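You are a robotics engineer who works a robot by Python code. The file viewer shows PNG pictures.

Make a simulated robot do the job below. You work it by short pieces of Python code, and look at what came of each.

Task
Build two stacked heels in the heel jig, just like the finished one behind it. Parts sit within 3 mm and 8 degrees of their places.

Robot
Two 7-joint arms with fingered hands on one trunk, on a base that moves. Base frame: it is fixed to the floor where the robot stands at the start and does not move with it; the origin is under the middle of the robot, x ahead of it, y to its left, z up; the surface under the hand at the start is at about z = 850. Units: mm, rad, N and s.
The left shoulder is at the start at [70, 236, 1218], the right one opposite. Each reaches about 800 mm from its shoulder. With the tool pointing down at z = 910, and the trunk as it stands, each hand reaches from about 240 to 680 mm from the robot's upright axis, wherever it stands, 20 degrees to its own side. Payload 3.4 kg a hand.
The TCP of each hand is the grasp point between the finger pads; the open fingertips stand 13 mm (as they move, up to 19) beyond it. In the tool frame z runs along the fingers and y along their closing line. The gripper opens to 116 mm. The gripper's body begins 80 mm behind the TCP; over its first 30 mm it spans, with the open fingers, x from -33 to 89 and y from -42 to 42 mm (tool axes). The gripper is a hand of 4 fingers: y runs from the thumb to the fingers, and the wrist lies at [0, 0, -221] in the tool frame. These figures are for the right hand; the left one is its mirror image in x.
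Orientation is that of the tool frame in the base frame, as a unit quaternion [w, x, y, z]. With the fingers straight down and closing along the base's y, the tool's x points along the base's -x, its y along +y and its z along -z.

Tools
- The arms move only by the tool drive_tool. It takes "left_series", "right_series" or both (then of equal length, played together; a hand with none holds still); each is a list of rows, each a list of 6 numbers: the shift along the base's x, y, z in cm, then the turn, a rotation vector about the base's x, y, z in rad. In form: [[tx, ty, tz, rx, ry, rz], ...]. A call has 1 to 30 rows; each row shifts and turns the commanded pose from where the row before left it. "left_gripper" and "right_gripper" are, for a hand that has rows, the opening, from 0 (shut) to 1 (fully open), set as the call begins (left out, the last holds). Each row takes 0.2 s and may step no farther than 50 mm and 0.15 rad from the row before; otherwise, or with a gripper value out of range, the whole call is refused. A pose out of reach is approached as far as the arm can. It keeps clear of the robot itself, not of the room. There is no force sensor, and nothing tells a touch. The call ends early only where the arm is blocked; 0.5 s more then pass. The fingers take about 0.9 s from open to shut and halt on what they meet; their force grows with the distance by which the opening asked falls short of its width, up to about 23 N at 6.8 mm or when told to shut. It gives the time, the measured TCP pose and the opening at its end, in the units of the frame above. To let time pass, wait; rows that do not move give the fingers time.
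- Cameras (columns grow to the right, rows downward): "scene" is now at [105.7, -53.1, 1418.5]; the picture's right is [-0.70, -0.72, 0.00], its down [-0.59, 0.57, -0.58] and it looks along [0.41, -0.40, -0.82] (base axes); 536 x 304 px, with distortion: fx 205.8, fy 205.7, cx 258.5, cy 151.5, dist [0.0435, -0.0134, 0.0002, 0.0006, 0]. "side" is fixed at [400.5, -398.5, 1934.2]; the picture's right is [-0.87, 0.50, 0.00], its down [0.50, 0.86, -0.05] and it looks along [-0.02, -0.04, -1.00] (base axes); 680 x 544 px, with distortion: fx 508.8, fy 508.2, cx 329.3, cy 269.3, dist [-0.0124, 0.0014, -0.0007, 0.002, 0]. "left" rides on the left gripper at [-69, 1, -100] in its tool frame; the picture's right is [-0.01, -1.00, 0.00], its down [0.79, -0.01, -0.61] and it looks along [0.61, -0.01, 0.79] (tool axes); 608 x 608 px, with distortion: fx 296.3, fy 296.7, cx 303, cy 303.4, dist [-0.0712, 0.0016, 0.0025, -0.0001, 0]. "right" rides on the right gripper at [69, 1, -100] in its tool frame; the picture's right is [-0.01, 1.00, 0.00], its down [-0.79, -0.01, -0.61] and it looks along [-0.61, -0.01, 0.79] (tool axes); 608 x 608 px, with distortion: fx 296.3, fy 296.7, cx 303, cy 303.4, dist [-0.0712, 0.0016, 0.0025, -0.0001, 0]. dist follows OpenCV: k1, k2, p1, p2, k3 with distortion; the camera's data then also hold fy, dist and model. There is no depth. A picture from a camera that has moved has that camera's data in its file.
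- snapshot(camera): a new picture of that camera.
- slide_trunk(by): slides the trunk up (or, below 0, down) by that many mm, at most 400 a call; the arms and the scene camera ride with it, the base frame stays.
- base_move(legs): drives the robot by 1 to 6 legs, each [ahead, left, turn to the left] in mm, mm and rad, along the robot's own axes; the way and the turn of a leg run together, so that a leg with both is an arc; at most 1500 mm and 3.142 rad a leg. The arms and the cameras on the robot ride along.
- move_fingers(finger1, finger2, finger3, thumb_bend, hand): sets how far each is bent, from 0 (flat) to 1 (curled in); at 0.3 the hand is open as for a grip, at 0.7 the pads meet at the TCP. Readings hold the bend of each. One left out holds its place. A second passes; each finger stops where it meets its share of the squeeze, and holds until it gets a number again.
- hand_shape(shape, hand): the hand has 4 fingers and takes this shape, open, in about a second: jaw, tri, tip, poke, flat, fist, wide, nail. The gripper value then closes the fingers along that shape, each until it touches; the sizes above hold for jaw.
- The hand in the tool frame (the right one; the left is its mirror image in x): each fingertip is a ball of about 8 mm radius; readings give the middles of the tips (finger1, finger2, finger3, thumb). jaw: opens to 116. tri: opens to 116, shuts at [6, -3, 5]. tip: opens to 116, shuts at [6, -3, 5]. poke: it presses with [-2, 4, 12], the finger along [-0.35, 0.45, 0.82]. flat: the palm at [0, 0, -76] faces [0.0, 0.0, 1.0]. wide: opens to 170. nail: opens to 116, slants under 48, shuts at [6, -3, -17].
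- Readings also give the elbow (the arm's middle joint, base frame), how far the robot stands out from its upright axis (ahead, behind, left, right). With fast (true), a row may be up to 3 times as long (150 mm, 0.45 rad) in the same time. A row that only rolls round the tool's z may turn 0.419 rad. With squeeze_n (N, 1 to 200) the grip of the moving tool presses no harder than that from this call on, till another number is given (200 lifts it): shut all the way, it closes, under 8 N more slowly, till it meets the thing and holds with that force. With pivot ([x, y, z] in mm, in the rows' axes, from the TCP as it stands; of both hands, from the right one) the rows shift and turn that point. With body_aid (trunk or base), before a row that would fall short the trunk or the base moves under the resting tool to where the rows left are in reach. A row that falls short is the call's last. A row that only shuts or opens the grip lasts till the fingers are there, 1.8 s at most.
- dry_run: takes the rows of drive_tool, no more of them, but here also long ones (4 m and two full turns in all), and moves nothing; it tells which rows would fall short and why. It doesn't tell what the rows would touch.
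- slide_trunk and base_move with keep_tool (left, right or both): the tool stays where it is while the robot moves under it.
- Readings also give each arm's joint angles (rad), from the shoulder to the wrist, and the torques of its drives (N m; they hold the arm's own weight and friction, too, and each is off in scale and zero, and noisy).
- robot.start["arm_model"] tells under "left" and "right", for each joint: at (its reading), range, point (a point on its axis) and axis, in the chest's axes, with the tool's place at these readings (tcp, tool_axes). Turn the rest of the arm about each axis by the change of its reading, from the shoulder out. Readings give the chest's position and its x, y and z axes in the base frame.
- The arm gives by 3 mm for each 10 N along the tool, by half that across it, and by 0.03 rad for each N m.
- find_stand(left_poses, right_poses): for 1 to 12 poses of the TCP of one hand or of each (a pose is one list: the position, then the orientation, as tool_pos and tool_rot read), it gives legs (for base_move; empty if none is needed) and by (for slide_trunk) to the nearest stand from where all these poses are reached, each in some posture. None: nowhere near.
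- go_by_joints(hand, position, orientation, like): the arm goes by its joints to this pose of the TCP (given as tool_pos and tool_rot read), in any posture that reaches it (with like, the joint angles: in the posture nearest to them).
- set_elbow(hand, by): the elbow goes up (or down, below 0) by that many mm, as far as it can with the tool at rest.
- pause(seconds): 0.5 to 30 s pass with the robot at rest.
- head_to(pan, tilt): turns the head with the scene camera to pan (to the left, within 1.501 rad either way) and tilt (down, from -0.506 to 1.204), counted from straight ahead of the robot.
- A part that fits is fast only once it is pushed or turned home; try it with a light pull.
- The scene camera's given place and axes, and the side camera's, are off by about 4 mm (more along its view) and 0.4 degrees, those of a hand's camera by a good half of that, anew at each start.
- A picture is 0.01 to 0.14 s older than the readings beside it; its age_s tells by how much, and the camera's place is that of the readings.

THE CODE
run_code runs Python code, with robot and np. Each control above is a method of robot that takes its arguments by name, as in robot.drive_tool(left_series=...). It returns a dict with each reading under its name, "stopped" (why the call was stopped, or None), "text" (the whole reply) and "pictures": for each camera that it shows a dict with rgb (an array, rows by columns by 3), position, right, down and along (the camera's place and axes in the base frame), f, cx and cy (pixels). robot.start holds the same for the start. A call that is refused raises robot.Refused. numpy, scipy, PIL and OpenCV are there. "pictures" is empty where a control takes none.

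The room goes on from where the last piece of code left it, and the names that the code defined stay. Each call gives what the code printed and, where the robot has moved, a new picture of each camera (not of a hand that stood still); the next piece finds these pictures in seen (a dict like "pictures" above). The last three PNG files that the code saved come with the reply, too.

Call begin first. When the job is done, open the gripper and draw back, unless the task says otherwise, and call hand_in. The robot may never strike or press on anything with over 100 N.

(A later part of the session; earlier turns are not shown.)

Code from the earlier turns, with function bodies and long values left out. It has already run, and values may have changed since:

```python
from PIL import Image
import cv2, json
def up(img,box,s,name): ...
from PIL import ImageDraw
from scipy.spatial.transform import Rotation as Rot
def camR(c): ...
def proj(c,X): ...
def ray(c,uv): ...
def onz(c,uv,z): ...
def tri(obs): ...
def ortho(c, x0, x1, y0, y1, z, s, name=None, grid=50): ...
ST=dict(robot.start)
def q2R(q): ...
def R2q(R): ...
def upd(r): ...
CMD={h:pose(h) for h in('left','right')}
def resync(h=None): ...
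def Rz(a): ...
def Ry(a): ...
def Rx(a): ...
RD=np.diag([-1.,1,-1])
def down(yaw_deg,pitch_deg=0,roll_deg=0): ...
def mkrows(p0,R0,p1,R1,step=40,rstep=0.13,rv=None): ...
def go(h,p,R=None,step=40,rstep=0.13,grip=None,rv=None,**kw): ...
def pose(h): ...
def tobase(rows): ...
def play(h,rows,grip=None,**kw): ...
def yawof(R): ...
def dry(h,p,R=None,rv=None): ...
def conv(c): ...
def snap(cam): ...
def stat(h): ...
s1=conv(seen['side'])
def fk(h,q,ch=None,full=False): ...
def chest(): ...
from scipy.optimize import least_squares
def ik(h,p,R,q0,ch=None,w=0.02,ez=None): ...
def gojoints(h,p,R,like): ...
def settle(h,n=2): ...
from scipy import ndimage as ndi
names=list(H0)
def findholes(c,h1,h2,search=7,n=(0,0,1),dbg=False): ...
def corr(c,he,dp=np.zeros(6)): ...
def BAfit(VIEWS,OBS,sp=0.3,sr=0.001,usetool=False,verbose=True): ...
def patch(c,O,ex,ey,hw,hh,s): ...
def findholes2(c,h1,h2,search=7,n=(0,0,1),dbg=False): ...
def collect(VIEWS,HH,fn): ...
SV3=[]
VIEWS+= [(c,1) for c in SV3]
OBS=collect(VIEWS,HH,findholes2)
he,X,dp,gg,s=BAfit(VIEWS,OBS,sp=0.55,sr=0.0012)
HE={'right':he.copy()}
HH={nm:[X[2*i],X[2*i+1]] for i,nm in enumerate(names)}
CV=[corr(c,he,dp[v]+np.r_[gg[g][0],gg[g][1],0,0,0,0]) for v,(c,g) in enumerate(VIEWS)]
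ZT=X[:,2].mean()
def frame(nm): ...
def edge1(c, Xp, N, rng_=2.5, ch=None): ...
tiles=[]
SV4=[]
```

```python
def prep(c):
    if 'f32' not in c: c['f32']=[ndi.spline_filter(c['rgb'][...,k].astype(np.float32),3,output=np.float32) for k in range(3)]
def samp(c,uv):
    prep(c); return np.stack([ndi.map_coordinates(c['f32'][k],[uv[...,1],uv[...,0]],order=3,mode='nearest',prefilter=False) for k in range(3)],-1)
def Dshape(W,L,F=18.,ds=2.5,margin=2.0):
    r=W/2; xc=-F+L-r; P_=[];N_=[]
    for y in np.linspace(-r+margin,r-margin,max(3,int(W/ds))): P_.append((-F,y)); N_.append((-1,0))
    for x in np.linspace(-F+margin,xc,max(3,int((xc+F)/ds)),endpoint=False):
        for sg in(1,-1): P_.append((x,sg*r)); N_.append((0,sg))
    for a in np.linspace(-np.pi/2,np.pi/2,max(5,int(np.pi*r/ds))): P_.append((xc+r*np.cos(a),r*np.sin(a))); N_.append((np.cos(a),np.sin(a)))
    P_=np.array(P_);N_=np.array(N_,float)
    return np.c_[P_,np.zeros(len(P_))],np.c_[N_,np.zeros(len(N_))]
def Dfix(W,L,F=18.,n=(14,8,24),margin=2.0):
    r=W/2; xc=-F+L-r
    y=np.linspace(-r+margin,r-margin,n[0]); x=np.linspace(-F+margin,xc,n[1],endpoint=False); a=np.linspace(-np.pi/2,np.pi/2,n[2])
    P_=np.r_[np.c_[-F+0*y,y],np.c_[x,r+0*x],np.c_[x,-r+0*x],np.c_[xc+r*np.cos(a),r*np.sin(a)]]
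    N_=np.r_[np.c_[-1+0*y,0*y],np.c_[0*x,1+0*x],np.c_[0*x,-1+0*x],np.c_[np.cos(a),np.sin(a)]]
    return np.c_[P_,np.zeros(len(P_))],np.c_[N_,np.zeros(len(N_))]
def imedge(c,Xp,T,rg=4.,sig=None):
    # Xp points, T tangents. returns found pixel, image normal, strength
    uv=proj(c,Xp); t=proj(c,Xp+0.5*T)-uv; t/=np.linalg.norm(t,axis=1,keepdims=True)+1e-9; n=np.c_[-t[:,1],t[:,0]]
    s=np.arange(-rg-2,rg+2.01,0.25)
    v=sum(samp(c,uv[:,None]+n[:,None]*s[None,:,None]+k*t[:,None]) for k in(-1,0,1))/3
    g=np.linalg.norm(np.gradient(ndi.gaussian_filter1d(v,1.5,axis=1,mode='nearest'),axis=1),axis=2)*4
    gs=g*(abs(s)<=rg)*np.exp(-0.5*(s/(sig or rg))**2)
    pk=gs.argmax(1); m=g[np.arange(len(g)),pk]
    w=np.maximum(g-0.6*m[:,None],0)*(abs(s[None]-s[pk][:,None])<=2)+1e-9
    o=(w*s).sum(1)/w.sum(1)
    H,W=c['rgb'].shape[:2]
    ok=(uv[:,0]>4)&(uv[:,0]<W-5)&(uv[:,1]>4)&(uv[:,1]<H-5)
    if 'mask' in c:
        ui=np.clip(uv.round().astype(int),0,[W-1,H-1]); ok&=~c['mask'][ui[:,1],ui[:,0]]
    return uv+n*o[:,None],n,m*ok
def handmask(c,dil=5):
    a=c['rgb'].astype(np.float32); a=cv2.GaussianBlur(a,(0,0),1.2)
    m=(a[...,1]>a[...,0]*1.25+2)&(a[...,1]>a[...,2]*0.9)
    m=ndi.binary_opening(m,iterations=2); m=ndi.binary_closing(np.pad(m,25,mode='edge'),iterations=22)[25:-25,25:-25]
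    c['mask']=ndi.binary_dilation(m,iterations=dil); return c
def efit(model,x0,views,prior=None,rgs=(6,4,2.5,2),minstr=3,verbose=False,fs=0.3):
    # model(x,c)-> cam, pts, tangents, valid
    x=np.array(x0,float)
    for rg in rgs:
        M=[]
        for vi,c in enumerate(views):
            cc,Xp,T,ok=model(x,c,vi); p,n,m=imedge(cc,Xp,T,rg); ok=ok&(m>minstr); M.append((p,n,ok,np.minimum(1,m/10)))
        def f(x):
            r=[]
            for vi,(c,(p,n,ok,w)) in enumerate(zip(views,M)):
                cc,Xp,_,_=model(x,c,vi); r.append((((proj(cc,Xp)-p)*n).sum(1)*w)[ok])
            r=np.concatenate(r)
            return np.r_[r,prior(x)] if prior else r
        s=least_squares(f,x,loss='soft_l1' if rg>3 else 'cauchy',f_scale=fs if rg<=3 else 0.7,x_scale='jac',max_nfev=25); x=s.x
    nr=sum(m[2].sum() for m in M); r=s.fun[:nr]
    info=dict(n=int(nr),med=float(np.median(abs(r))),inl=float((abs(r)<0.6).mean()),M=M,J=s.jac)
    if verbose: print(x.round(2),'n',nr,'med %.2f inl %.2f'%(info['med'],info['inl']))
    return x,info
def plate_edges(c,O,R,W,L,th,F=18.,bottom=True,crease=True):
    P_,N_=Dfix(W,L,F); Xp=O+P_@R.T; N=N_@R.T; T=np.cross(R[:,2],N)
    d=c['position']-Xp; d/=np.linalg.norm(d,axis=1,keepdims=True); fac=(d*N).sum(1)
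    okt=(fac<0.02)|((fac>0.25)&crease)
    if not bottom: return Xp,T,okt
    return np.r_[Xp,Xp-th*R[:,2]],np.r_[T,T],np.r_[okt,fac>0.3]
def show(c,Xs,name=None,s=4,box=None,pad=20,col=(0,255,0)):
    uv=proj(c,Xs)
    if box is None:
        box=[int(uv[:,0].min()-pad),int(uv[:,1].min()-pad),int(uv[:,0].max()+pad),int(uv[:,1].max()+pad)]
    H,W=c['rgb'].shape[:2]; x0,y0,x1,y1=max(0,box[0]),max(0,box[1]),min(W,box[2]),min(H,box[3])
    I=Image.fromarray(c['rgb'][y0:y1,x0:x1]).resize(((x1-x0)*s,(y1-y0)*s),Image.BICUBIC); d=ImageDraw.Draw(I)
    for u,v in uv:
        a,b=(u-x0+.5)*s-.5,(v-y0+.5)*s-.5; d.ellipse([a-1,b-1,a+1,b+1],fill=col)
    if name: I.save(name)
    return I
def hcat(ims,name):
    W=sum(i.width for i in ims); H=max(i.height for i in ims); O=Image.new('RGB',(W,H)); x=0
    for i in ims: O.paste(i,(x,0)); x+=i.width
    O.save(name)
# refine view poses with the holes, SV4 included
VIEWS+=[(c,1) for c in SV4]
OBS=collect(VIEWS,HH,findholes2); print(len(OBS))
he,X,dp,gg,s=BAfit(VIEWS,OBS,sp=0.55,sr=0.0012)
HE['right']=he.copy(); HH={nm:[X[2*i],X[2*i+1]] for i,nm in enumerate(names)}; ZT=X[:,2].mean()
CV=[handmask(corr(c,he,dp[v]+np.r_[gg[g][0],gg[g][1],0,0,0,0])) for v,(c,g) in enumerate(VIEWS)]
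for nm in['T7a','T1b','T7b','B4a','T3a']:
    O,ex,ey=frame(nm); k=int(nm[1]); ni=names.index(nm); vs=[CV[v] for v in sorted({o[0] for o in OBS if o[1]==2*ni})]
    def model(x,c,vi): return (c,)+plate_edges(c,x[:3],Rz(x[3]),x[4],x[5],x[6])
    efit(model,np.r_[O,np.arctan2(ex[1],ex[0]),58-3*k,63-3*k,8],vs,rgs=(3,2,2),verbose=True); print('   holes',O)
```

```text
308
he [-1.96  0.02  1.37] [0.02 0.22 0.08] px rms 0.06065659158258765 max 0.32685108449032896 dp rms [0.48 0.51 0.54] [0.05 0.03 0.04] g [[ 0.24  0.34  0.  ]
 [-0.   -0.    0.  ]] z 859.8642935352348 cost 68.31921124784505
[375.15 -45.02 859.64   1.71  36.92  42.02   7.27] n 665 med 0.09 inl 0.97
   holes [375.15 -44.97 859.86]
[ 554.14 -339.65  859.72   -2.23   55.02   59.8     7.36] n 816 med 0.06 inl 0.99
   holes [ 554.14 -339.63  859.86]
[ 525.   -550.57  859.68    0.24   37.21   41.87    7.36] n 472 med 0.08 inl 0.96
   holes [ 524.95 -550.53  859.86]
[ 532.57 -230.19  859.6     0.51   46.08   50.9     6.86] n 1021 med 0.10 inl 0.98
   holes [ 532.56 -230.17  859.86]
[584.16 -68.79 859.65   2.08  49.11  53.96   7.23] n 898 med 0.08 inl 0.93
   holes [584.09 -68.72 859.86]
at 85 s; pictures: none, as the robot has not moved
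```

```python
def visviews(O,CVs,maxd=330):
    out=[]
    for c in CVs:
        uv=proj(c,O)
        if 20<uv[0]<588 and 20<uv[1]<440 and not c['mask'][int(uv[1]),int(uv[0])] and np.linalg.norm(c['position']-O)<maxd and ray(c,uv)[0][2]<-0.5: out.append(c)
    return out
def model(x,c,vi): return (c,)+plate_edges(c,x[:3],Rz(x[3]),x[4],x[5],x[6])
FIT={}
ims=[]
for nm,x0,cv in[('Wa',[517,-482,862.5,np.radians(17),58,63,10],CV),('Wb',[375,-576,862.5,np.radians(89),58,63,10],CV[1:]),('Ka',[631,-315,861,np.radians(-90),31,36,9],CV),('Kb',[613,-533,861,np.radians(141),31,36,9],CV)]:
    vs=visviews(np.array(x0[:3]),cv); print(nm,len(vs))
    x,info=efit(model,x0,vs,rgs=(7,5,3,2,2),verbose=True); FIT[nm]=x
    c=min(vs,key=lambda c:np.linalg.norm(c['position']-x[:3])); _,Xp,T,ok=model(x,c,0); ims.append(show(c,Xp[ok],s=3,pad=10))
def pmodel(x,c,vi):
    P_,N_=Dfix(x[4],x[5],18+(x[4]-58)/2); R=Rz(x[3]); Xp=x[:3]+P_@R.T; N=N_@R.T; T=np.cross([0,0,1],N)
    d=c['position']-Xp; d/=np.linalg.norm(d,axis=1,keepdims=True); fac=(d*N).sum(1)
    return c,np.r_[Xp,Xp-[0,0,x[6]]],np.r_[T,T],np.r_[fac>0.02,fac<-0.15]
for nm,x0 in[('PR',[404,-325,867,0,60,65,3]),('PL',[404,-209,867,0,60,65,3])]:
    vs=visviews(np.array(x0[:3]),CV,280); print(nm,len(vs))
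    x,info=efit(pmodel,x0,vs,rgs=(7,5,3,2,2),verbose=True); FIT[nm]=x
    c=min(vs,key=lambda c:np.linalg.norm(c['position']-x[:3])); _,Xp,T,ok=pmodel(x,c,0); ims.append(show(c,Xp[ok],s=3,pad=10))
hcat(ims[:4],'a.png'); hcat(ims[4:],'b.png')
```

```text
Wa 10
[ 517.55 -482.12  863.71    0.3    58.38   63.17    0.04] n 555 med 0.08 inl 0.98
Wb 4
[ 376.82 -575.31  863.83    1.54   58.11   63.26    0.17] n 170 med 0.10 inl 0.94
Ka 7
[ 632.8  -313.94  852.46   -1.62   36.36   38.69    0.06] n 384 med 0.17 inl 0.71
Kb 3
[ 616.34 -533.49  854.68    2.49   34.12   41.33    0.47] n 176 med 0.44 inl 0.55
PR 11
[ 404.13 -324.58  867.49   -0.     59.36   64.12    2.88] n 458 med 0.18 inl 0.94
PL 14
[ 404.48 -204.86  867.43   -0.     59.33   64.27    2.71] n 594 med 0.16 inl 0.94
at 85 s; pictures: a.png, b.png
```

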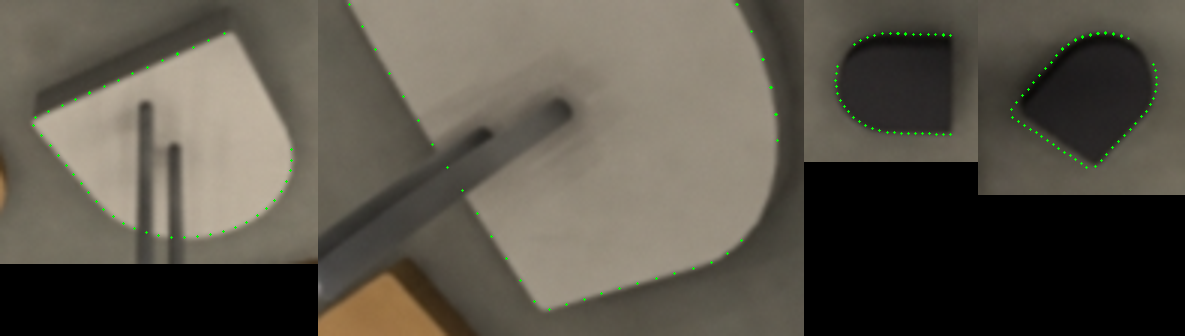

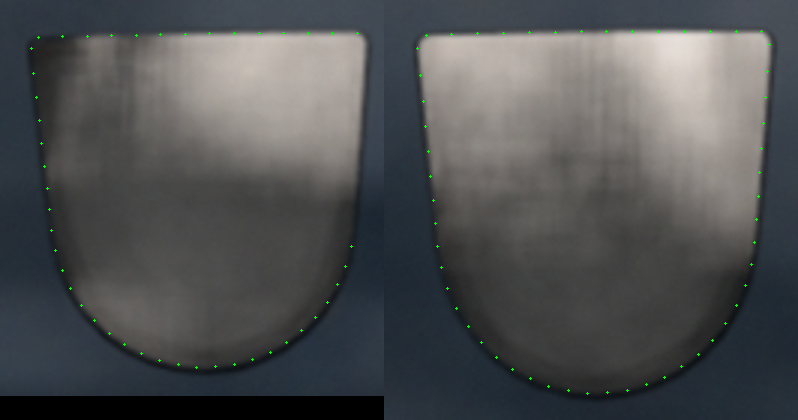

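```python
ZB=852.5
def kmodel(x,c,vi): return (c,)+plate_edges(c,x[:3],Rz(x[3]),x[4],x[5],x[2]-ZB,crease=False)
ims=[]
for nm,x0 in[('Ka',[631,-315,861,np.radians(-90),31,36]),('Kb',[613,-533,861,np.radians(141),31,36])]:
    vs=visviews(np.array(x0[:3]),CV); print(nm,len(vs))
    x,info=efit(kmodel,x0,vs,rgs=(5,3,2,2),verbose=True); FIT[nm]=x
    c=min(vs,key=lambda c:np.linalg.norm(c['position']-x[:3])); _,Xp,T,ok=kmodel(x,c,0); ims.append(show(c,Xp[ok],s=5,pad=10))
# sample top
def smodel(x,c,vi): return (c,)+plate_edges(c,x[:3],Rz(x[3]),31,36,9,bottom=False)
c=CV[18]
print(tri([(CV[18],(200+340/4,100+918/4)),(CV[19],(260+445/4,100+880/4))]))
hcat(ims,'a.png')
# pins: rectify in vertical planes facing the camera
x=FIT['Wa']; ims=[]
for c in (CV[25],CV[24],CV[26]):
  for sg in(-8,8):
    O=x[:3]+Rz(x[3])@[sg,0,0]; d=O-c['position']; d[2]=0; d/=np.linalg.norm(d); e=np.cross(d,[0,0,1])
    im=patch(c,O+[0,0,35],e,[0,0,-1],9,45,9)[0]; I=Image.fromarray(im.clip(0,255).astype(np.uint8)); dr=ImageDraw.Draw(I)
    for z in range(0,80,5): dr.line([(0,(80-z)*9),(10,(80-z)*9)],fill=(255,255,0)); dr.text((12,(80-z)*9-5),str(z),fill=(255,255,0))
    dr.line([(81,0),(81,30)],fill=(0,255,0)); ims.append(I)
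hcat(ims,'b.png')
```

```text
Ka 7
[ 630.06 -315.25  860.5    -1.61   30.94   35.62] n 275 med 0.08 inl 1.00
Kb 3
[ 612.42 -531.44  860.43    2.47   30.91   35.98] n 134 med 0.08 inl 1.00
(array([484.42, -21.94, 947.87]), [2.25, 2.25])
at 85 s; pictures: a.png, b.png
```

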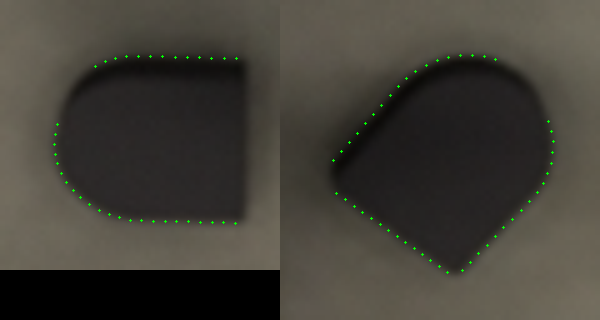

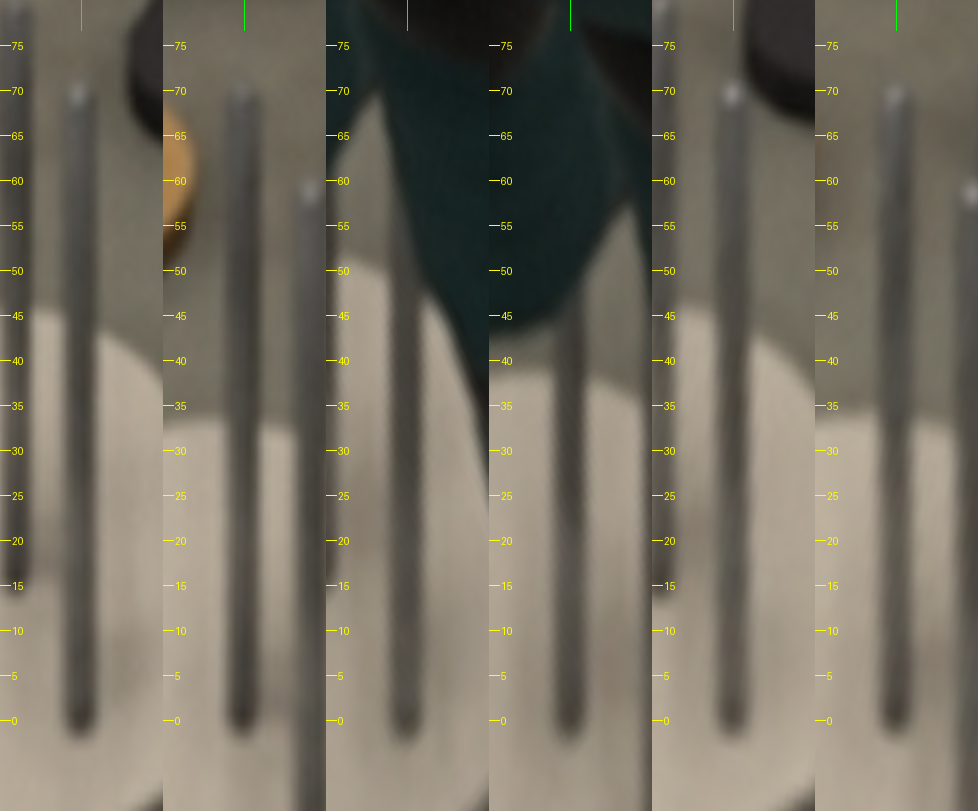

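```python
go('right',[410,-260,1000],down(0))
ims=[]
for sh in['tri','tip','nail','jaw']:
    r=upd(robot.hand_shape(shape=sh,hand='right'))
    for g in(1.0,0.6,0.47,0.38,0.28):
        play('right',[[0]*6],grip=g)
        print(sh,g,ST['right_gripper_width'],ST['right_bend'],ST['right_fingertips'])
        if g==0.38: ims.append(Image.fromarray(snap('right')['rgb'][100:500,100:500]))
hcat(ims[:2],'a.png'); hcat(ims[2:],'b.png')
```

```text
tri 1.0 115.9 [0.3, 0.3, 0.3, 0.3] [[18.6, 65.3, 4.7], [-19.0, 65.7, 4.8], [-18.6, -65.7, 4.7], [18.7, -66.2, 4.9]]
tri 0.6 69.9 [0.46, 0.46, 0.46, 0.46] [[19.4, 43.4, 5.5], [-19.4, 42.6, 5.8], [-19.0, -42.8, 5.1], [19.4, -43.7, 4.4]]
tri 0.47 46.4 [0.56, 0.56, 0.56, 0.53] [[18.9, 29.5, 4.0], [-19.3, 29.2, 3.6], [-19.0, -29.0, 3.9], [19.3, -31.7, 4.9]]
tri 0.38 43.4 [0.56, 0.56, 0.56, 0.55] [[18.9, 29.5, 4.0], [-19.3, 29.2, 3.6], [-19.0, -29.0, 3.9], [18.8, -30.3, 2.9]]
tri 0.28 30.5 [0.6, 0.6, 0.6, 0.6] [[19.0, 23.8, 5.3], [-19.1, 23.3, 4.4], [-19.1, -22.8, 5.2], [18.8, -24.2, 4.1]]
tip 1.0 114.0 [0.3, 0.3, 0.3, 0.31] [[19.6, 65.9, 5.0], [-18.9, 66.6, 5.4], [-19.0, -66.2, 4.7], [19.0, -66.5, 4.1]]
tip 0.6 69.7 [0.46, 0.46, 0.46, 0.46] [[18.8, 42.5, 5.6], [-20.1, 42.0, 4.8], [-18.9, -42.3, 4.6], [18.7, -43.0, 4.9]]
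tip 0.47 54.0 [0.51, 0.51, 0.51, 0.52] [[19.2, 35.1, 5.2], [-19.0, 35.2, 4.8], [-18.5, -34.9, 4.9], [18.8, -35.2, 4.7]]
tip 0.38 43.7 [0.55, 0.55, 0.55, 0.55] [[19.5, 30.0, 4.1], [-18.7, 30.7, 3.8], [-19.1, -29.7, 4.1], [19.1, -29.8, 4.7]]
tip 0.28 31.4 [0.59, 0.59, 0.59, 0.6] [[19.4, 24.1, 3.9], [-19.5, 23.6, 3.3], [-19.2, -24.3, 4.2], [19.2, -24.2, 4.7]]
nail 1.0 115.7 [0.3, 0.3, 0.3, 0.3] [[20.1, 65.3, 5.3], [-18.8, 64.9, 4.4], [-19.6, -65.3, 4.7], [18.5, -66.0, 4.3]]
nail 0.6 70.2 [0.46, 0.46, 0.46, 0.48] [[19.5, 42.6, 3.8], [-19.1, 43.2, 4.0], [-19.1, -43.0, 4.0], [18.7, -43.0, 2.8]]
nail 0.47 54.0 [0.55, 0.55, 0.55, 0.48] [[19.2, 31.1, -10.0], [-18.1, 31.9, -9.2], [-18.8, -32.3, -9.2], [19.1, -32.7, -10.5]]
nail 0.38 44.6 [0.59, 0.59, 0.59, 0.48] [[19.7, 27.5, -15.1], [-18.9, 27.0, -13.6], [-19.3, -27.0, -14.4], [18.7, -26.8, -14.3]]
nail 0.28 31.5 [0.63, 0.63, 0.63, 0.48] [[18.8, 22.4, -18.2], [-19.0, 23.1, -18.0], [-19.2, -22.2, -18.2], [19.1, -24.1, -16.2]]
jaw 1.0 115.0 [0.3, 0.3, 0.3, 0.31] [[19.4, 66.1, 4.2], [-19.6, 66.2, 4.5], [-19.2, -65.2, 4.0], [18.8, -66.0, 5.1]]
jaw 0.6 69.7 [0.46, 0.46, 0.47, 0.46] [[19.1, 41.5, 5.4], [-18.7, 42.6, 4.3], [-18.5, -41.3, 5.4], [19.5, -42.1, 4.3]]
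jaw 0.47 53.9 [0.52, 0.52, 0.51, 0.51] [[18.2, 35.3, 4.8], [-19.4, 35.2, 4.5], [-18.8, -34.5, 4.7], [18.8, -34.6, 4.5]]
jaw 0.38 43.3 [0.55, 0.56, 0.55, 0.55] [[19.7, 28.5, 3.8], [-19.0, 29.3, 4.1], [-19.0, -29.3, 3.8], [18.5, -29.8, 4.5]]
jaw 0.28 30.4 [0.6, 0.6, 0.6, 0.59] [[19.3, 22.5, 5.4], [-19.6, 23.3, 5.1], [-18.6, -22.7, 5.6], [19.0, -24.0, 4.9]]
at 112 s; pictures: scene, right, side, a.png, b.png
```

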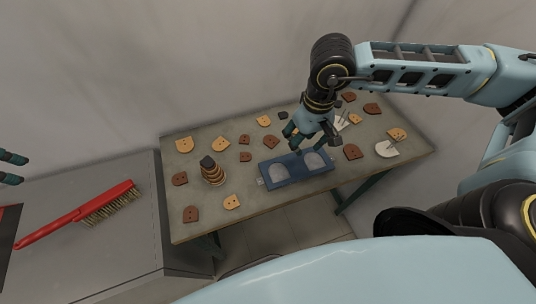

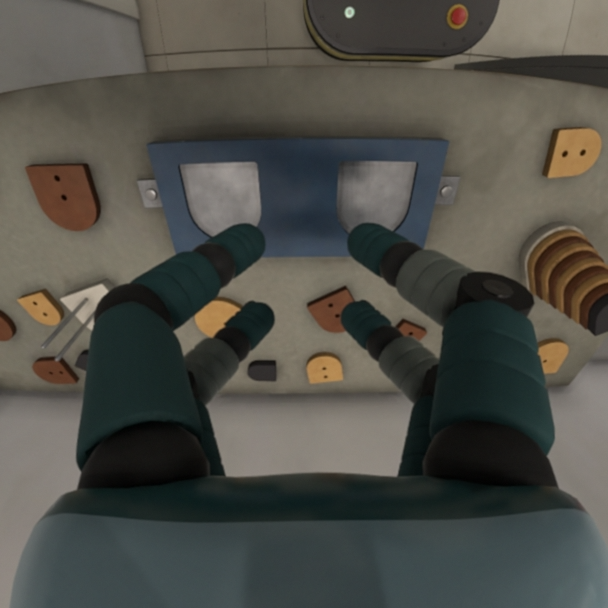

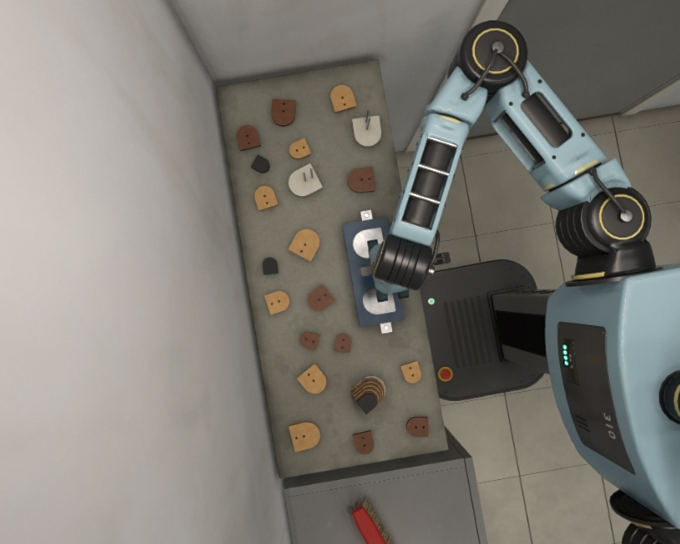

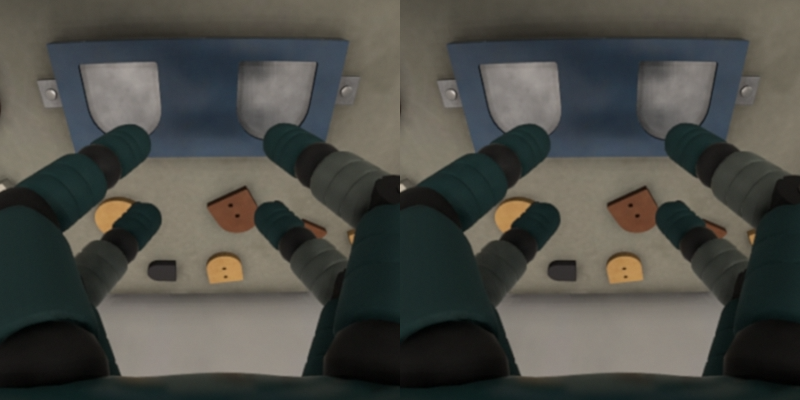

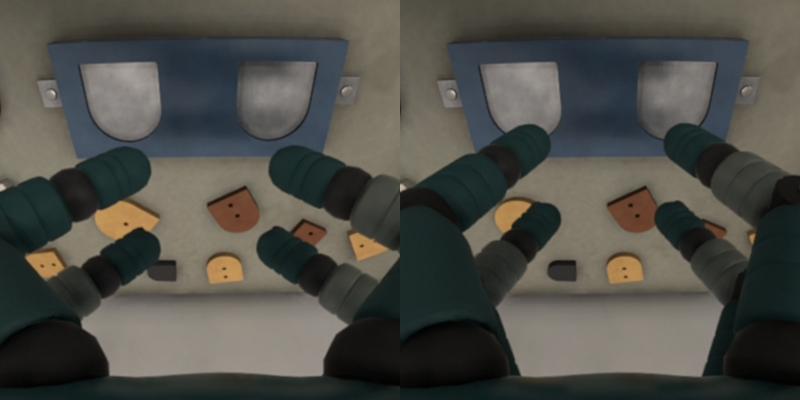

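```python
go('right',[410,-380,1020],down(0),grip=0.55); stat('right'); stat('left')
LV=[]
for p,R in [((450,150,1060),down(45)),((470,60,1030),down(90)),((480,-40,1030),down(90,-20)),((480,-40,1030),down(130,0)),((480,-40,1040),down(170,0)),((470,-40,1030),down(90,0,20)),((450,-60,1030),down(40,0)),((410,-60,1030),down(90,40))]:
    t=dry('left',p,R)
    if not t.startswith('every'): print(p,t); continue
    go('left',p,R); settle('left')
    stat('left'); LV.append(snap('left'))
up(LV[-1]['rgb'],(150,150,460,470),3,'a.png')
```

```text
right pos [ 408.4 -382.9 1020.4] yaw -0.1 err [-1.6 -2.9  0.4] roterr [ 0.21  0.15 -0.11] w 63.6 elbow [ 148. -544. 1225.] q [ 1.58  1.59 -1.52  2.23 -1.52  1.62  2.22]
left pos [ 446.4  324.9 1128.5] yaw 0.6 err [-0.2  0.8  0.6] roterr [-0.11 -0.02  0.  ] w 115.9 elbow [ 200.  467. 1234.] q [ 1.6   1.36 -1.19  1.96 -1.41  1.94 -0.94]
left pos [ 450.   149.9 1060.8] yaw 45.0 err [-0.  -0.1  0.8] roterr [-0.07 -0.32 -0.  ] w 115.9 elbow [ 300.  410. 1221.] q [ 1.52  0.95 -1.32  2.1  -1.5   1.76  0.36]
left pos [ 470.4   59.8 1030.3] yaw 90.0 err [ 0.4 -0.2  0.3] roterr [ 0.51 -0.07  0.04] w 115.9 elbow [ 356.  344. 1211.] q [ 1.49  0.62 -1.39  1.92 -1.6   1.72  1.29]
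left pos [ 480.8  -39.8 1031.1] yaw 90.1 err [0.8 0.2 1.1] roterr [ 0.14 -0.11  0.02] w 115.9 elbow [ 387.  175. 1264.] q [ 1.74 -0.   -1.72  1.4  -1.45  1.8   1.36]
left pos [ 479.1  -39.2 1030.4] yaw 130.2 err [-0.9  0.8  0.4] roterr [0.17 0.19 0.19] w 115.9 elbow [ 385.  252. 1272.] q [ 1.76  0.27 -1.7   1.66 -1.39  1.49  2.06]
left pos [ 478.8  -38.7 1041.5] yaw 170.0 err [-1.2  1.3  1.5] roterr [0.45 0.16 0.02] w 115.9 elbow [ 381.  250. 1286.] q [ 1.81  0.27 -1.71  1.65 -1.35  1.48  2.74]
left pos [ 469.2  -38.5 1031.4] yaw 89.9 err [-0.8  1.5  1.4] roterr [ 0.17 -0.17 -0.09] w 115.9 elbow [ 374.  261. 1299.] q [ 1.88  0.3  -1.79  1.99 -1.7   1.37  1.69]
left pos [ 448.1  -58.3 1031.9] yaw 40.3 err [-1.9  1.7  1.9] roterr [-0.14 -0.21  0.32] w 115.9 elbow [ 385.  242. 1278.] q [ 1.78  0.23 -1.68  1.73 -1.39  1.47  0.6 ]
left pos [ 409.   -58.8 1030.2] yaw 90.0 err [-1.   1.2  0.2] roterr [0.26 0.01 0.04] w 115.9 elbow [ 329.  378. 1221.] q [ 1.54  0.79 -1.63  2.2  -1.5   0.83  1.35]
at 135 s; pictures: scene, right, left, side, a.png
```

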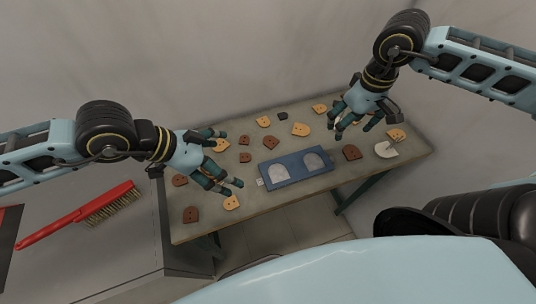

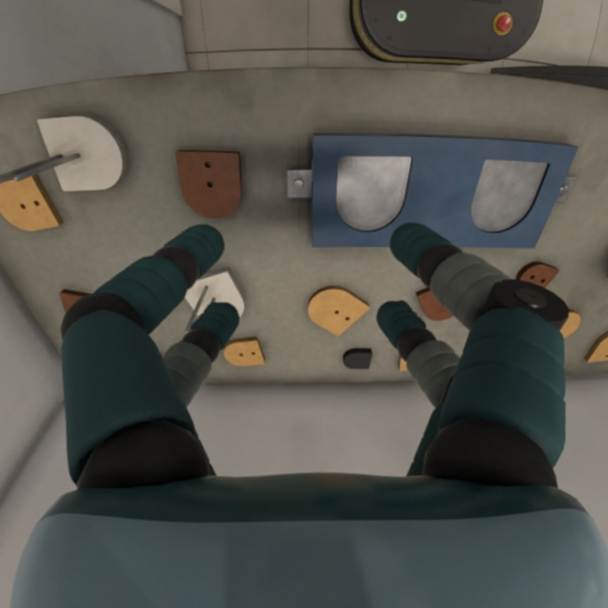

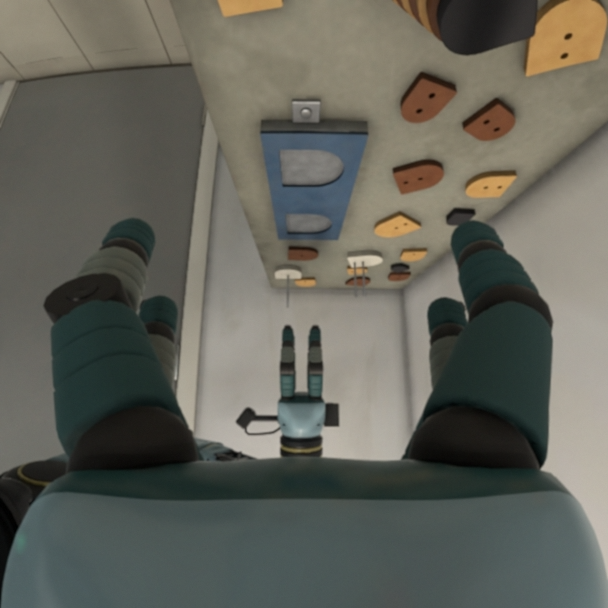

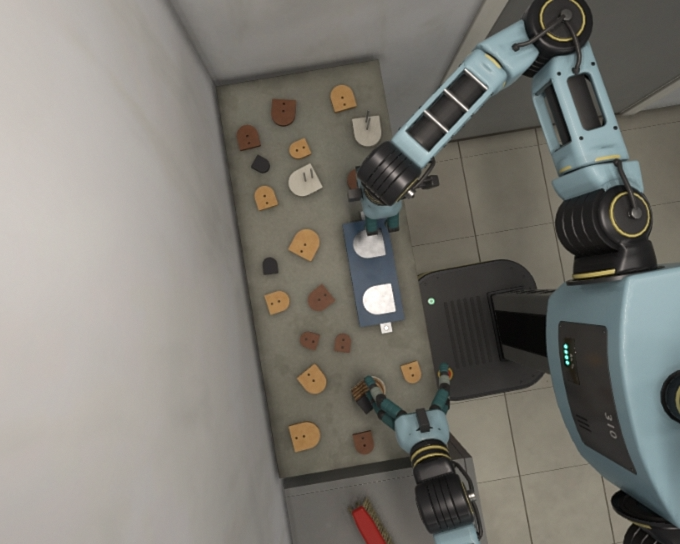

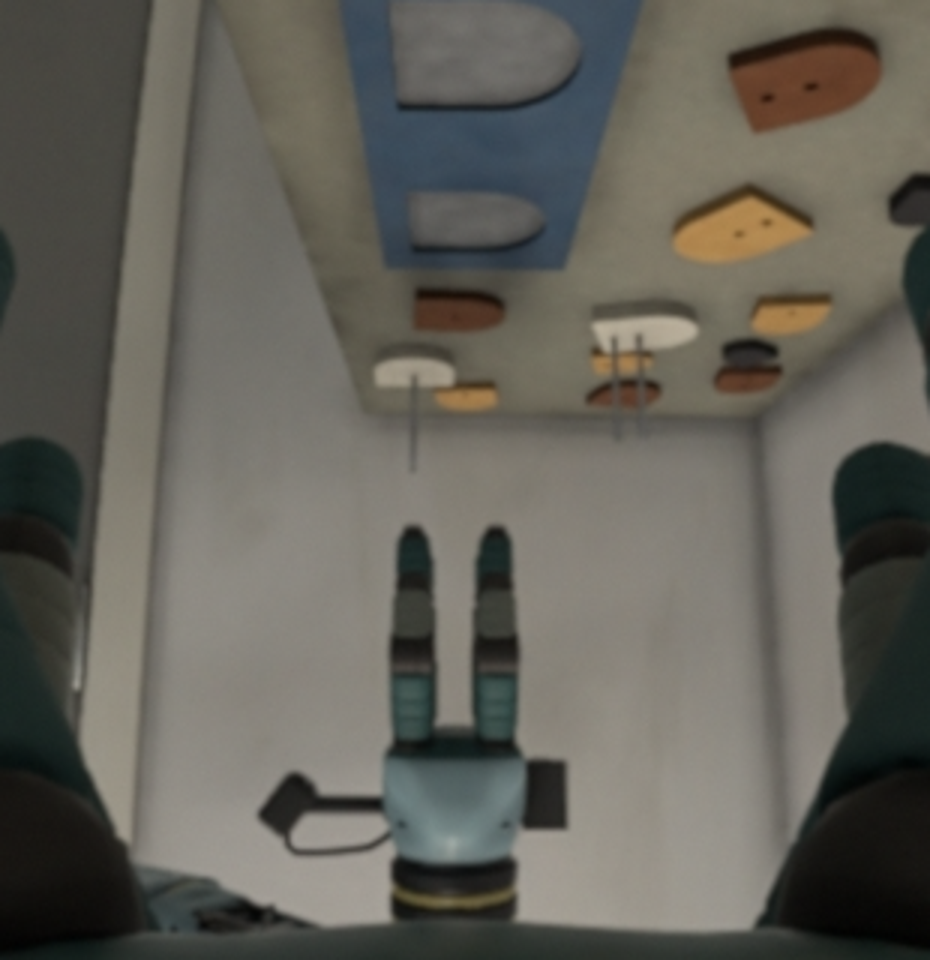

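```python
def BAfixed(VS,sp=0.55,sr=0.0012):
    ob=collect([(c,0) for c in VS],HH,findholes2); nv=len(VS); Xf=np.array([HH[nm][k] for nm in names for k in(0,1)])
    obv=[[o for o in ob if o[0]==v] for v in range(nv)]
    def f(x):
        dp=x[6:].reshape(-1,6); r=[]
        for v,c in enumerate(VS):
            if obv[v]: r.append((proj(corr(c,x[:6],dp[v]),Xf[[o[1] for o in obv[v]]])-np.array([o[2] for o in obv[v]])).ravel()/0.25)
        return np.r_[np.concatenate(r),(dp[:,:3]/sp).ravel(),(dp[:,3:]/sr).ravel(),x[:3]/3,x[3:6]/0.006]
    s=least_squares(f,np.zeros(6+6*nv),loss='soft_l1',f_scale=2,x_scale='jac')
    print(len(ob),'he',s.x[:3],np.degrees(s.x[3:6]),'rms',(s.fun[:2*len(ob)]*0.25).std(),s.x[6:].reshape(-1,6)[:,:3].std(0))
    return s.x[:6],s.x[6:].reshape(-1,6)
HE['left'],dpl=BAfixed(LV)
CL=[handmask(corr(c,HE['left'],dpl[i])) for i,c in enumerate(LV)]
# wall corner: vertical planes from several cameras
def vplane(c,uvs):
    d=ray(c,uvs)[:,:2]; d/=np.linalg.norm(d,axis=1,keepdims=True); d=d.mean(0); n=np.array([-d[1],d[0]]); return n,n@c['position'][:2]
pl=[vplane(CL[-1],[(150+762/3,150+500/3),(150+782/3,150+800/3)]),vplane(CV[26],[(255,455),(252,470)]),vplane(s1,[(165,0),(191,41)])]
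print('corner',np.linalg.lstsq(np.array([p[0] for p in pl]),np.array([p[1] for p in pl]),rcond=None)[:2])
# sample overlay
def stack_edges(c,x,layers):
    R=Rz(x[3]); Xs=[];Ts=[];oks=[]
    for W,z,th in layers:
        Xp,T,ok=plate_edges(c,np.r_[x[:2],x[2]+z],R,W,W+5,th)
        n=len(Xp)//2; P_,N_=Dfix(W,W+5); N=N_@R.T; d=c['position']-Xp[:n]; d/=np.linalg.norm(d,axis=1,keepdims=True); fac=(d*N).sum(1)
        ok[:n]=(fac>0.25)|(W==31)
        Xs.append(Xp);Ts.append(T);oks.append(ok)
    return np.concatenate(Xs),np.concatenate(Ts),np.concatenate(oks)
def layers(t,tk): return [(58,0,12)]+[(58-3*k,t*k,t) for k in range(1,9)]+[(31,8*t+tk,tk)]
def smodel(x,c,vi): return (c,)+stack_edges(c,x,layers(x[4],x[5]))
def tmodel(x,c,vi): return (c,)+plate_edges(c,x[:3],Rz(x[3]),31,36,9,bottom=False,crease=False)
vs=[CV[i] for i in(8,10,13,18,19)]+[CL[1],CL[0]]
x,_=efit(tmodel,[477,-12,937,np.radians(-151)],vs,rgs=(10,6,3,2),verbose=True)
x,_=efit(smodel,[x[0],x[1],863.7,x[3],8,9],vs,rgs=(2,1.5,1.5),verbose=True); FIT['S']=x
hcat([show(c,(lambda m:m[1][m[3]])(smodel(x,c,0)),s=5,pad=8) for c in(CV[19],CV[10])],'a.png')
```

```text
104 he [0.45 2.6  0.26] [-0.45 -0.1   0.09] rms 0.07858617733229975 [0.58 0.32 0.55]
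corner (array([ 687.44, -728.18]), array([1.62]))
[478.25 -14.52 937.34  -2.63] n 179 med 0.17 inl 0.94
[478.27 -14.63 864.4   -2.62   8.1    8.34] n 2469 med 0.38 inl 0.62
at 135 s; pictures: a.png
```

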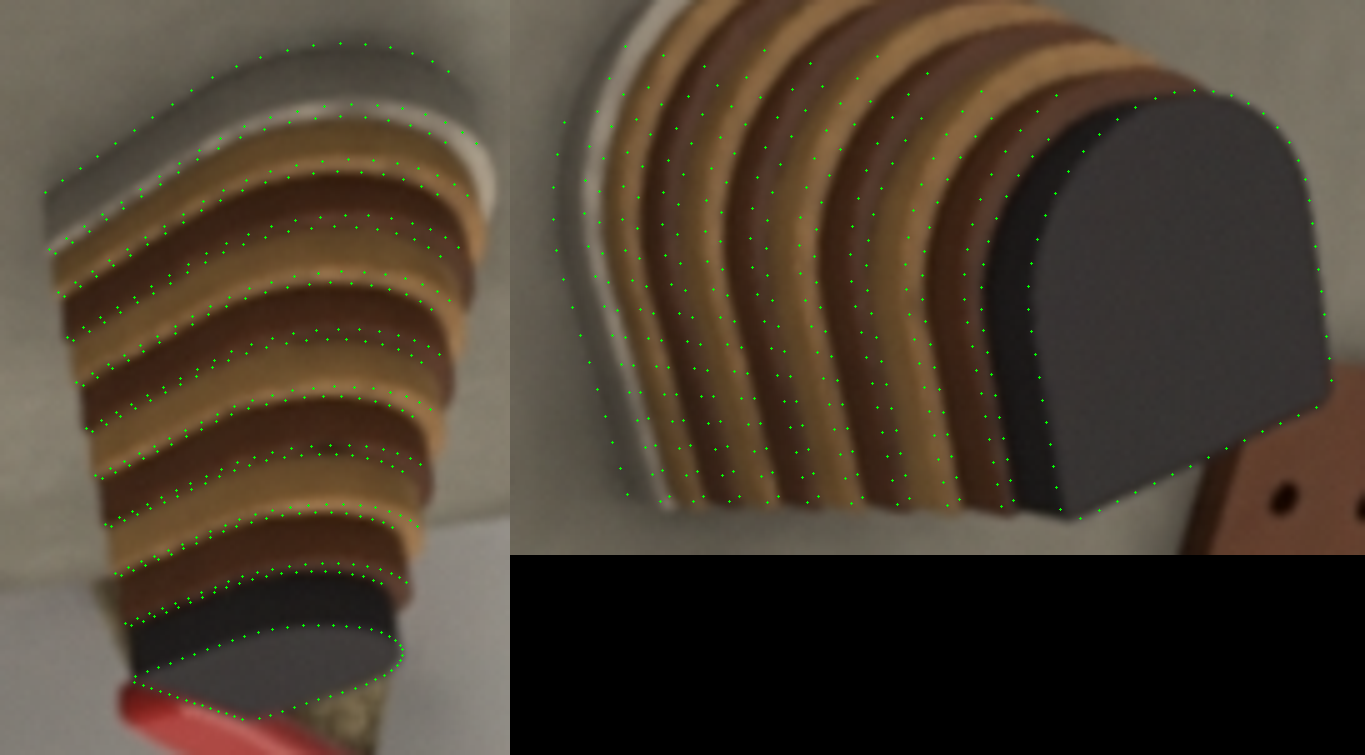

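```python
ZB=851.8
# nominal mounts
MNT={}
for h,VS in(('right',[c for c,g in VIEWS]),('left',LV)):
    t=np.mean([c['tool'][1].T@(c['position']-c['tool'][0]) for c in VS],0)
    Rm=Rot.from_matrix([c['tool'][1].T@camR(c).T for c in VS]).mean().as_matrix(); MNT[h]=(t,Rm); print(h,t,Rm.T.round(4))
def look(h='right'):
    """picture with calibrated pose (mean of the tool reading and the camera reading)"""
    c=snap(h); t,Rm=MNT[h]; p,R=c['tool']
    R2=camR(c).T@Rm.T; Ra=Rot.from_matrix([R,R2]).mean(weights=[0.35,0.65]).as_matrix()
    pa=(p+c['position']-Ra@t)/2
    c['tool']=(pa,Ra); c['position']=pa+Ra@t; c['right'],c['down'],c['along']=(Ra@Rm).T
    c=corr(c,HE[h]); c['cmd']=CMD[h]; c['w']=ST[h+'_gripper_width']; return handmask(c)
def rect_edges(c,x,n=(40,20)):
    u0,u1,v0,v1,z,a=x; cen=np.array([(u0+u1)/2,(v0+v1)/2,z]); R=Rz(a); hu,hv=(u1-u0)/2,(v1-v0)/2
    y=np.linspace(-hv+3,hv-3,n[0]); xx=np.linspace(-hu+3,hu-3,n[1]); xx=xx[abs(xx+9)>14]
    xx=np.r_[np.linspace(-hu+3,-24,5),np.linspace(6,hu-3,9)]
    P_=np.r_[np.c_[-hu+0*y,y],np.c_[hu+0*y,y],np.c_[xx,hv+0*xx],np.c_[xx,-hv+0*xx]]; N_=np.r_[np.c_[-1+0*y,0*y],np.c_[1+0*y,0*y],np.c_[0*xx,1+0*xx],np.c_[0*xx,-1+0*xx]]
    Xp=cen+np.c_[P_,np.zeros(len(P_))]@R.T; N=np.c_[N_,np.zeros(len(N_))]@R.T
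    d=c['position']-Xp; d/=np.linalg.norm(d,axis=1,keepdims=True); fac=(d*N).sum(1)
    return Xp,np.cross([0,0,1],N),((fac<-0.01)|(fac>0.3))&(d[:,2]>0.45)
def jmodel(x,c,vi): return (c,)+rect_edges(c,x)
vs=[c for c in CV if np.linalg.norm(c['position']-[418,-265,867])<290]
JIG,info=efit(jmodel,[371.3,465.2,-374.7,-154.7,867.5,0],vs,rgs=(4,3,2,2),verbose=True); print(np.degrees(JIG[5]))
go('left',[430,200,1100],down(90)); stat('left')
YAW={'right':0.}
def travel(p,yaw,h='right',grip=None,tilt=None,step=40):
    p0,R0=CMD[h]; y0=YAW[h]; Rt=down(yaw) if tilt is None else Rot.from_rotvec(tilt).as_matrix()@down(yaw)
    dy=np.radians(yaw-y0); n=int(max(1,np.ceil(np.linalg.norm(np.array(p)-p0)/step),np.ceil(abs(dy)/0.125)))
    e=Rot.from_matrix(Rt@(Rz(dy)@R0).T).as_rotvec(); n=max(n,int(np.ceil((abs(dy)+np.linalg.norm(e))/0.14)))
    Rs=[Rot.from_rotvec(e*i/n).as_matrix()@Rz(dy*i/n)@R0 for i in range(n+1)]
    rows=[list(np.r_[(np.array(p)-p0)/n/10,Rot.from_matrix(Rs[i+1]@Rs[i].T).as_rotvec()]) for i in range(n)]
    if n>2:
        t=robot.dry_run(**{h+'_series':tobase(rows)})['text'] if n<=30 else dry(h,p,Rt,rv=np.array([0,0,dy]))
        if not t.startswith('every'): print(t); raise RuntimeError('reach')
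    play(h,rows,grip); YAW[h]=yaw
x=FIT['Wb']; g=x[:3]+Rz(x[3])@[4,0,0]
travel([g[0],g[1],975],np.degrees(x[3]),grip=76/116); settle('right'); stat('right')
c=look()
def pl3(W,th,z):
    return lambda x,c,vi:(c,)+plate_edges(c,np.r_[x[:2],z],Rz(x[2]),W,W+5,th,bottom=(W!=58),crease=(W!=31))
m=pl3(58,12,863.75); xx,_=efit(m,[x[0],x[1],x[3]],[c],verbose=True); print(np.degrees(xx[2]))
o=m(xx,c,0); show(c,o[1][o[3]],'a.png',s=3,pad=40)
```

```text
right [  69.43    0.86 -101.08] [[-0.01  1.   -0.  ]
 [-0.8  -0.01 -0.61]
 [-0.61 -0.01  0.8 ]]
left [ -70.36    0.47 -100.25] [[-0.01 -1.    0.  ]
 [ 0.79 -0.01 -0.61]
 [ 0.61 -0.01  0.79]]
[ 370.6   465.01 -374.4  -155.13  867.89   -0.  ] n 1290 med 0.17 inl 0.95
-0.19648312578330376
left pos [ 429.   201.9 1099.1] yaw 90.2 err [-1.   1.9 -0.9] roterr [0.16 0.03 0.2 ] w 115.9 elbow [ 249.  441. 1263.] q [ 1.87  1.15 -1.55  2.16 -1.31  1.74  1.02]
right pos [ 375.2 -573.1  976.1] yaw 87.7 err [-1.8 -1.7  1.1] roterr [-0.07 -0.09 -0.33] w 76.8 elbow [  68. -536. 1206.] q [ 1.65  1.88 -1.68  1.86 -1.6   1.55  0.03]
[ 377.34 -576.26    1.54] n 40 med 0.11 inl 0.97
87.97961863441844
at 141 s; pictures: scene, right, left, side, a.png
```

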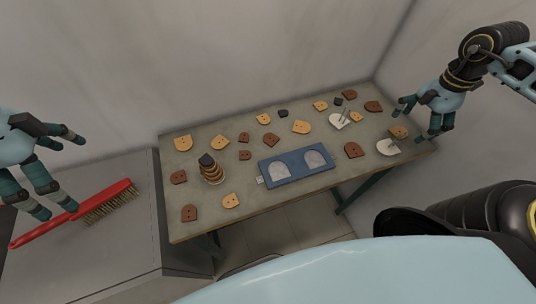

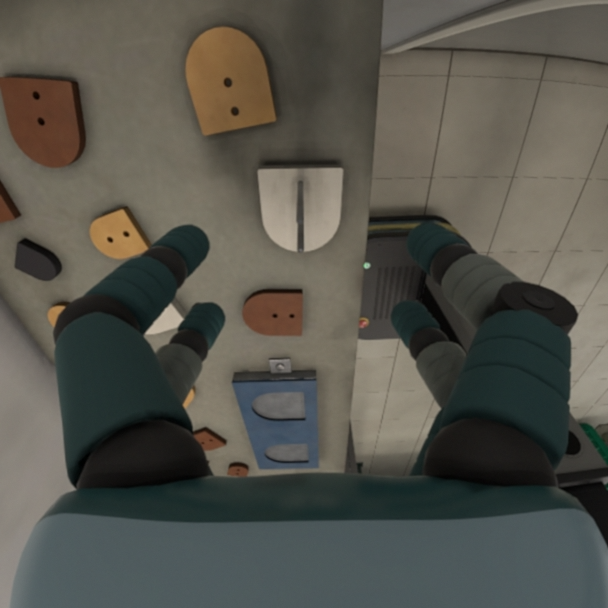

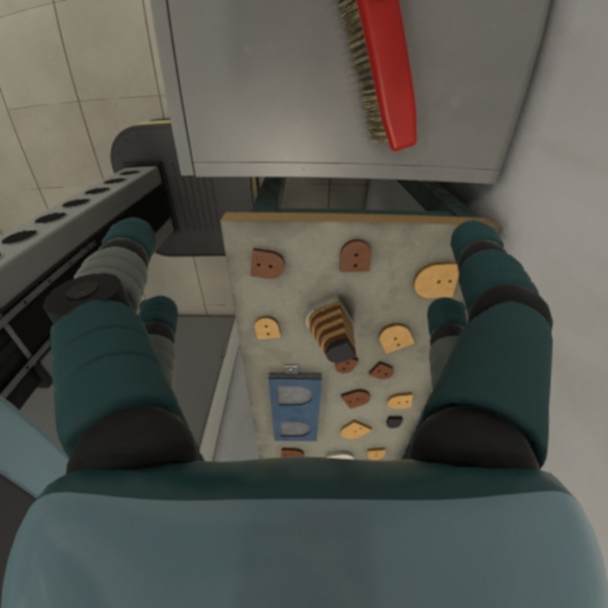

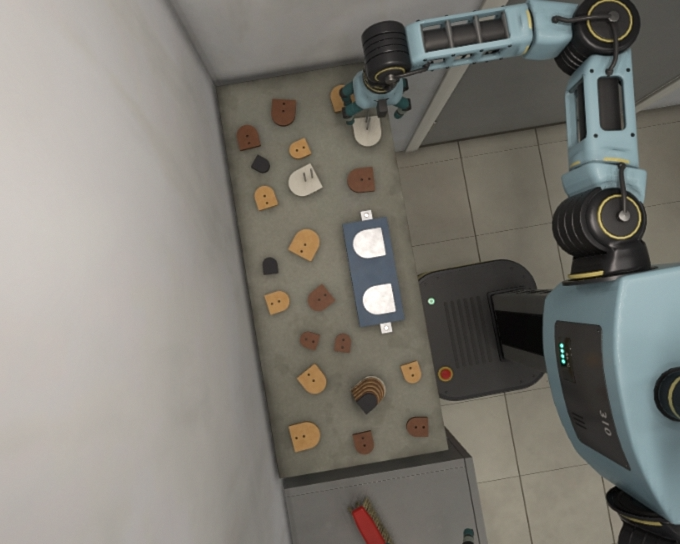

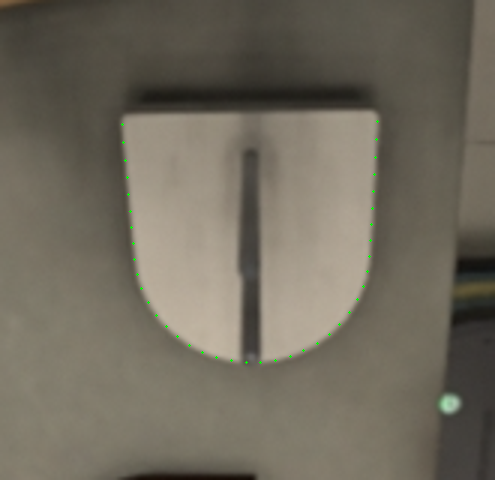

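```python
def recal(c,h='right',a=0.6):
    # pull my book-kept command toward the measured pose (no motion)
    p,R=c['tool']; pc,Rc=CMD[h]
    CMD[h]=(pc+a*(p-pc),Rot.from_rotvec(a*Rot.from_matrix(R@Rc.T).as_rotvec()).as_matrix()@Rc)
def inhand(c,O,R):
    p,Rt=c['tool']; Rr=(Rt@RD).T@R   # in a frame x away from camera, y left, z up
    return (Rt@RD).T@(O-p), np.degrees(Rot.from_matrix(Rr).as_euler('ZYX'))
recal(c)
g=np.r_[xx[:2],0]+Rz(xx[2])@[4,0,0]
travel([g[0],g[1],895],np.degrees(xx[2]),step=20); settle('right'); c=look(); stat('right')
xx,_=efit(m,xx,[c],verbose=True); print(inhand(c,np.r_[xx[:2],863.75],Rz(xx[2]))); recal(c,a=0.5)
g=np.r_[xx[:2],0]+Rz(xx[2])@[4,0,0]
travel([g[0],g[1],868.5],np.degrees(xx[2]),step=8); settle('right'); c=look(); stat('right')
xx,_=efit(m,xx,[c],verbose=True); print(inhand(c,np.r_[xx[:2],863.75],Rz(xx[2])))
def f6(W,th,bottom=True):
    return lambda x,c,vi:(c,)+plate_edges(c,x[:3],Rot.from_euler('ZYX',x[3:6]).as_matrix(),W,W+5,th,bottom=bottom and (W!=58),crease=(W!=31))
x6,_=efit(f6(58,12),[xx[0],xx[1],863.75,xx[2],0,0],[c],rgs=(3,2,2),verbose=True); print(np.degrees(x6[3:]))
o=m(xx,c,0); d=dict(c); d['rgb']=c['rgb'].copy(); d['rgb'][c['mask']]//=2; d['rgb'][c['mask'],0]+=60; show(d,o[1][o[3]],'a.png',s=2,pad=150)
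```

```text
right pos [ 376.6 -571.6  895.2] yaw 88.2 err [-0.9  0.7  0.2] roterr [0.16 0.03 0.25] w 76.8 elbow [  83. -539. 1207.] q [ 1.53  1.82 -1.83  1.8  -1.63  1.28  0.03]
[ 376.72 -576.68    1.54] n 53 med 0.10 inl 1.00
(array([ -4.79,   0.12, -32.07]), array([-0.13,  0.11,  0.01]))
right pos [ 375.1 -571.4  868.5] yaw 88.2 err [-1.8  1.3 -0. ] roterr [0.16 0.03 0.17] w 76.8 elbow [  92. -539. 1205.] q [ 1.49  1.79 -1.88  1.77 -1.63  1.18  0.03]
[ 376.75 -575.46    1.54] n 52 med 0.13 inl 1.00
(array([-4.52, -1.44, -4.69]), array([-0.18,  0.15, -0.07]))
[ 376.71 -575.57  863.97    1.54   -0.     -0.  ] n 52 med 0.07 inl 1.00
[88.   -0.   -0.18]
at 145 s; pictures: scene, right, side, a.png
```

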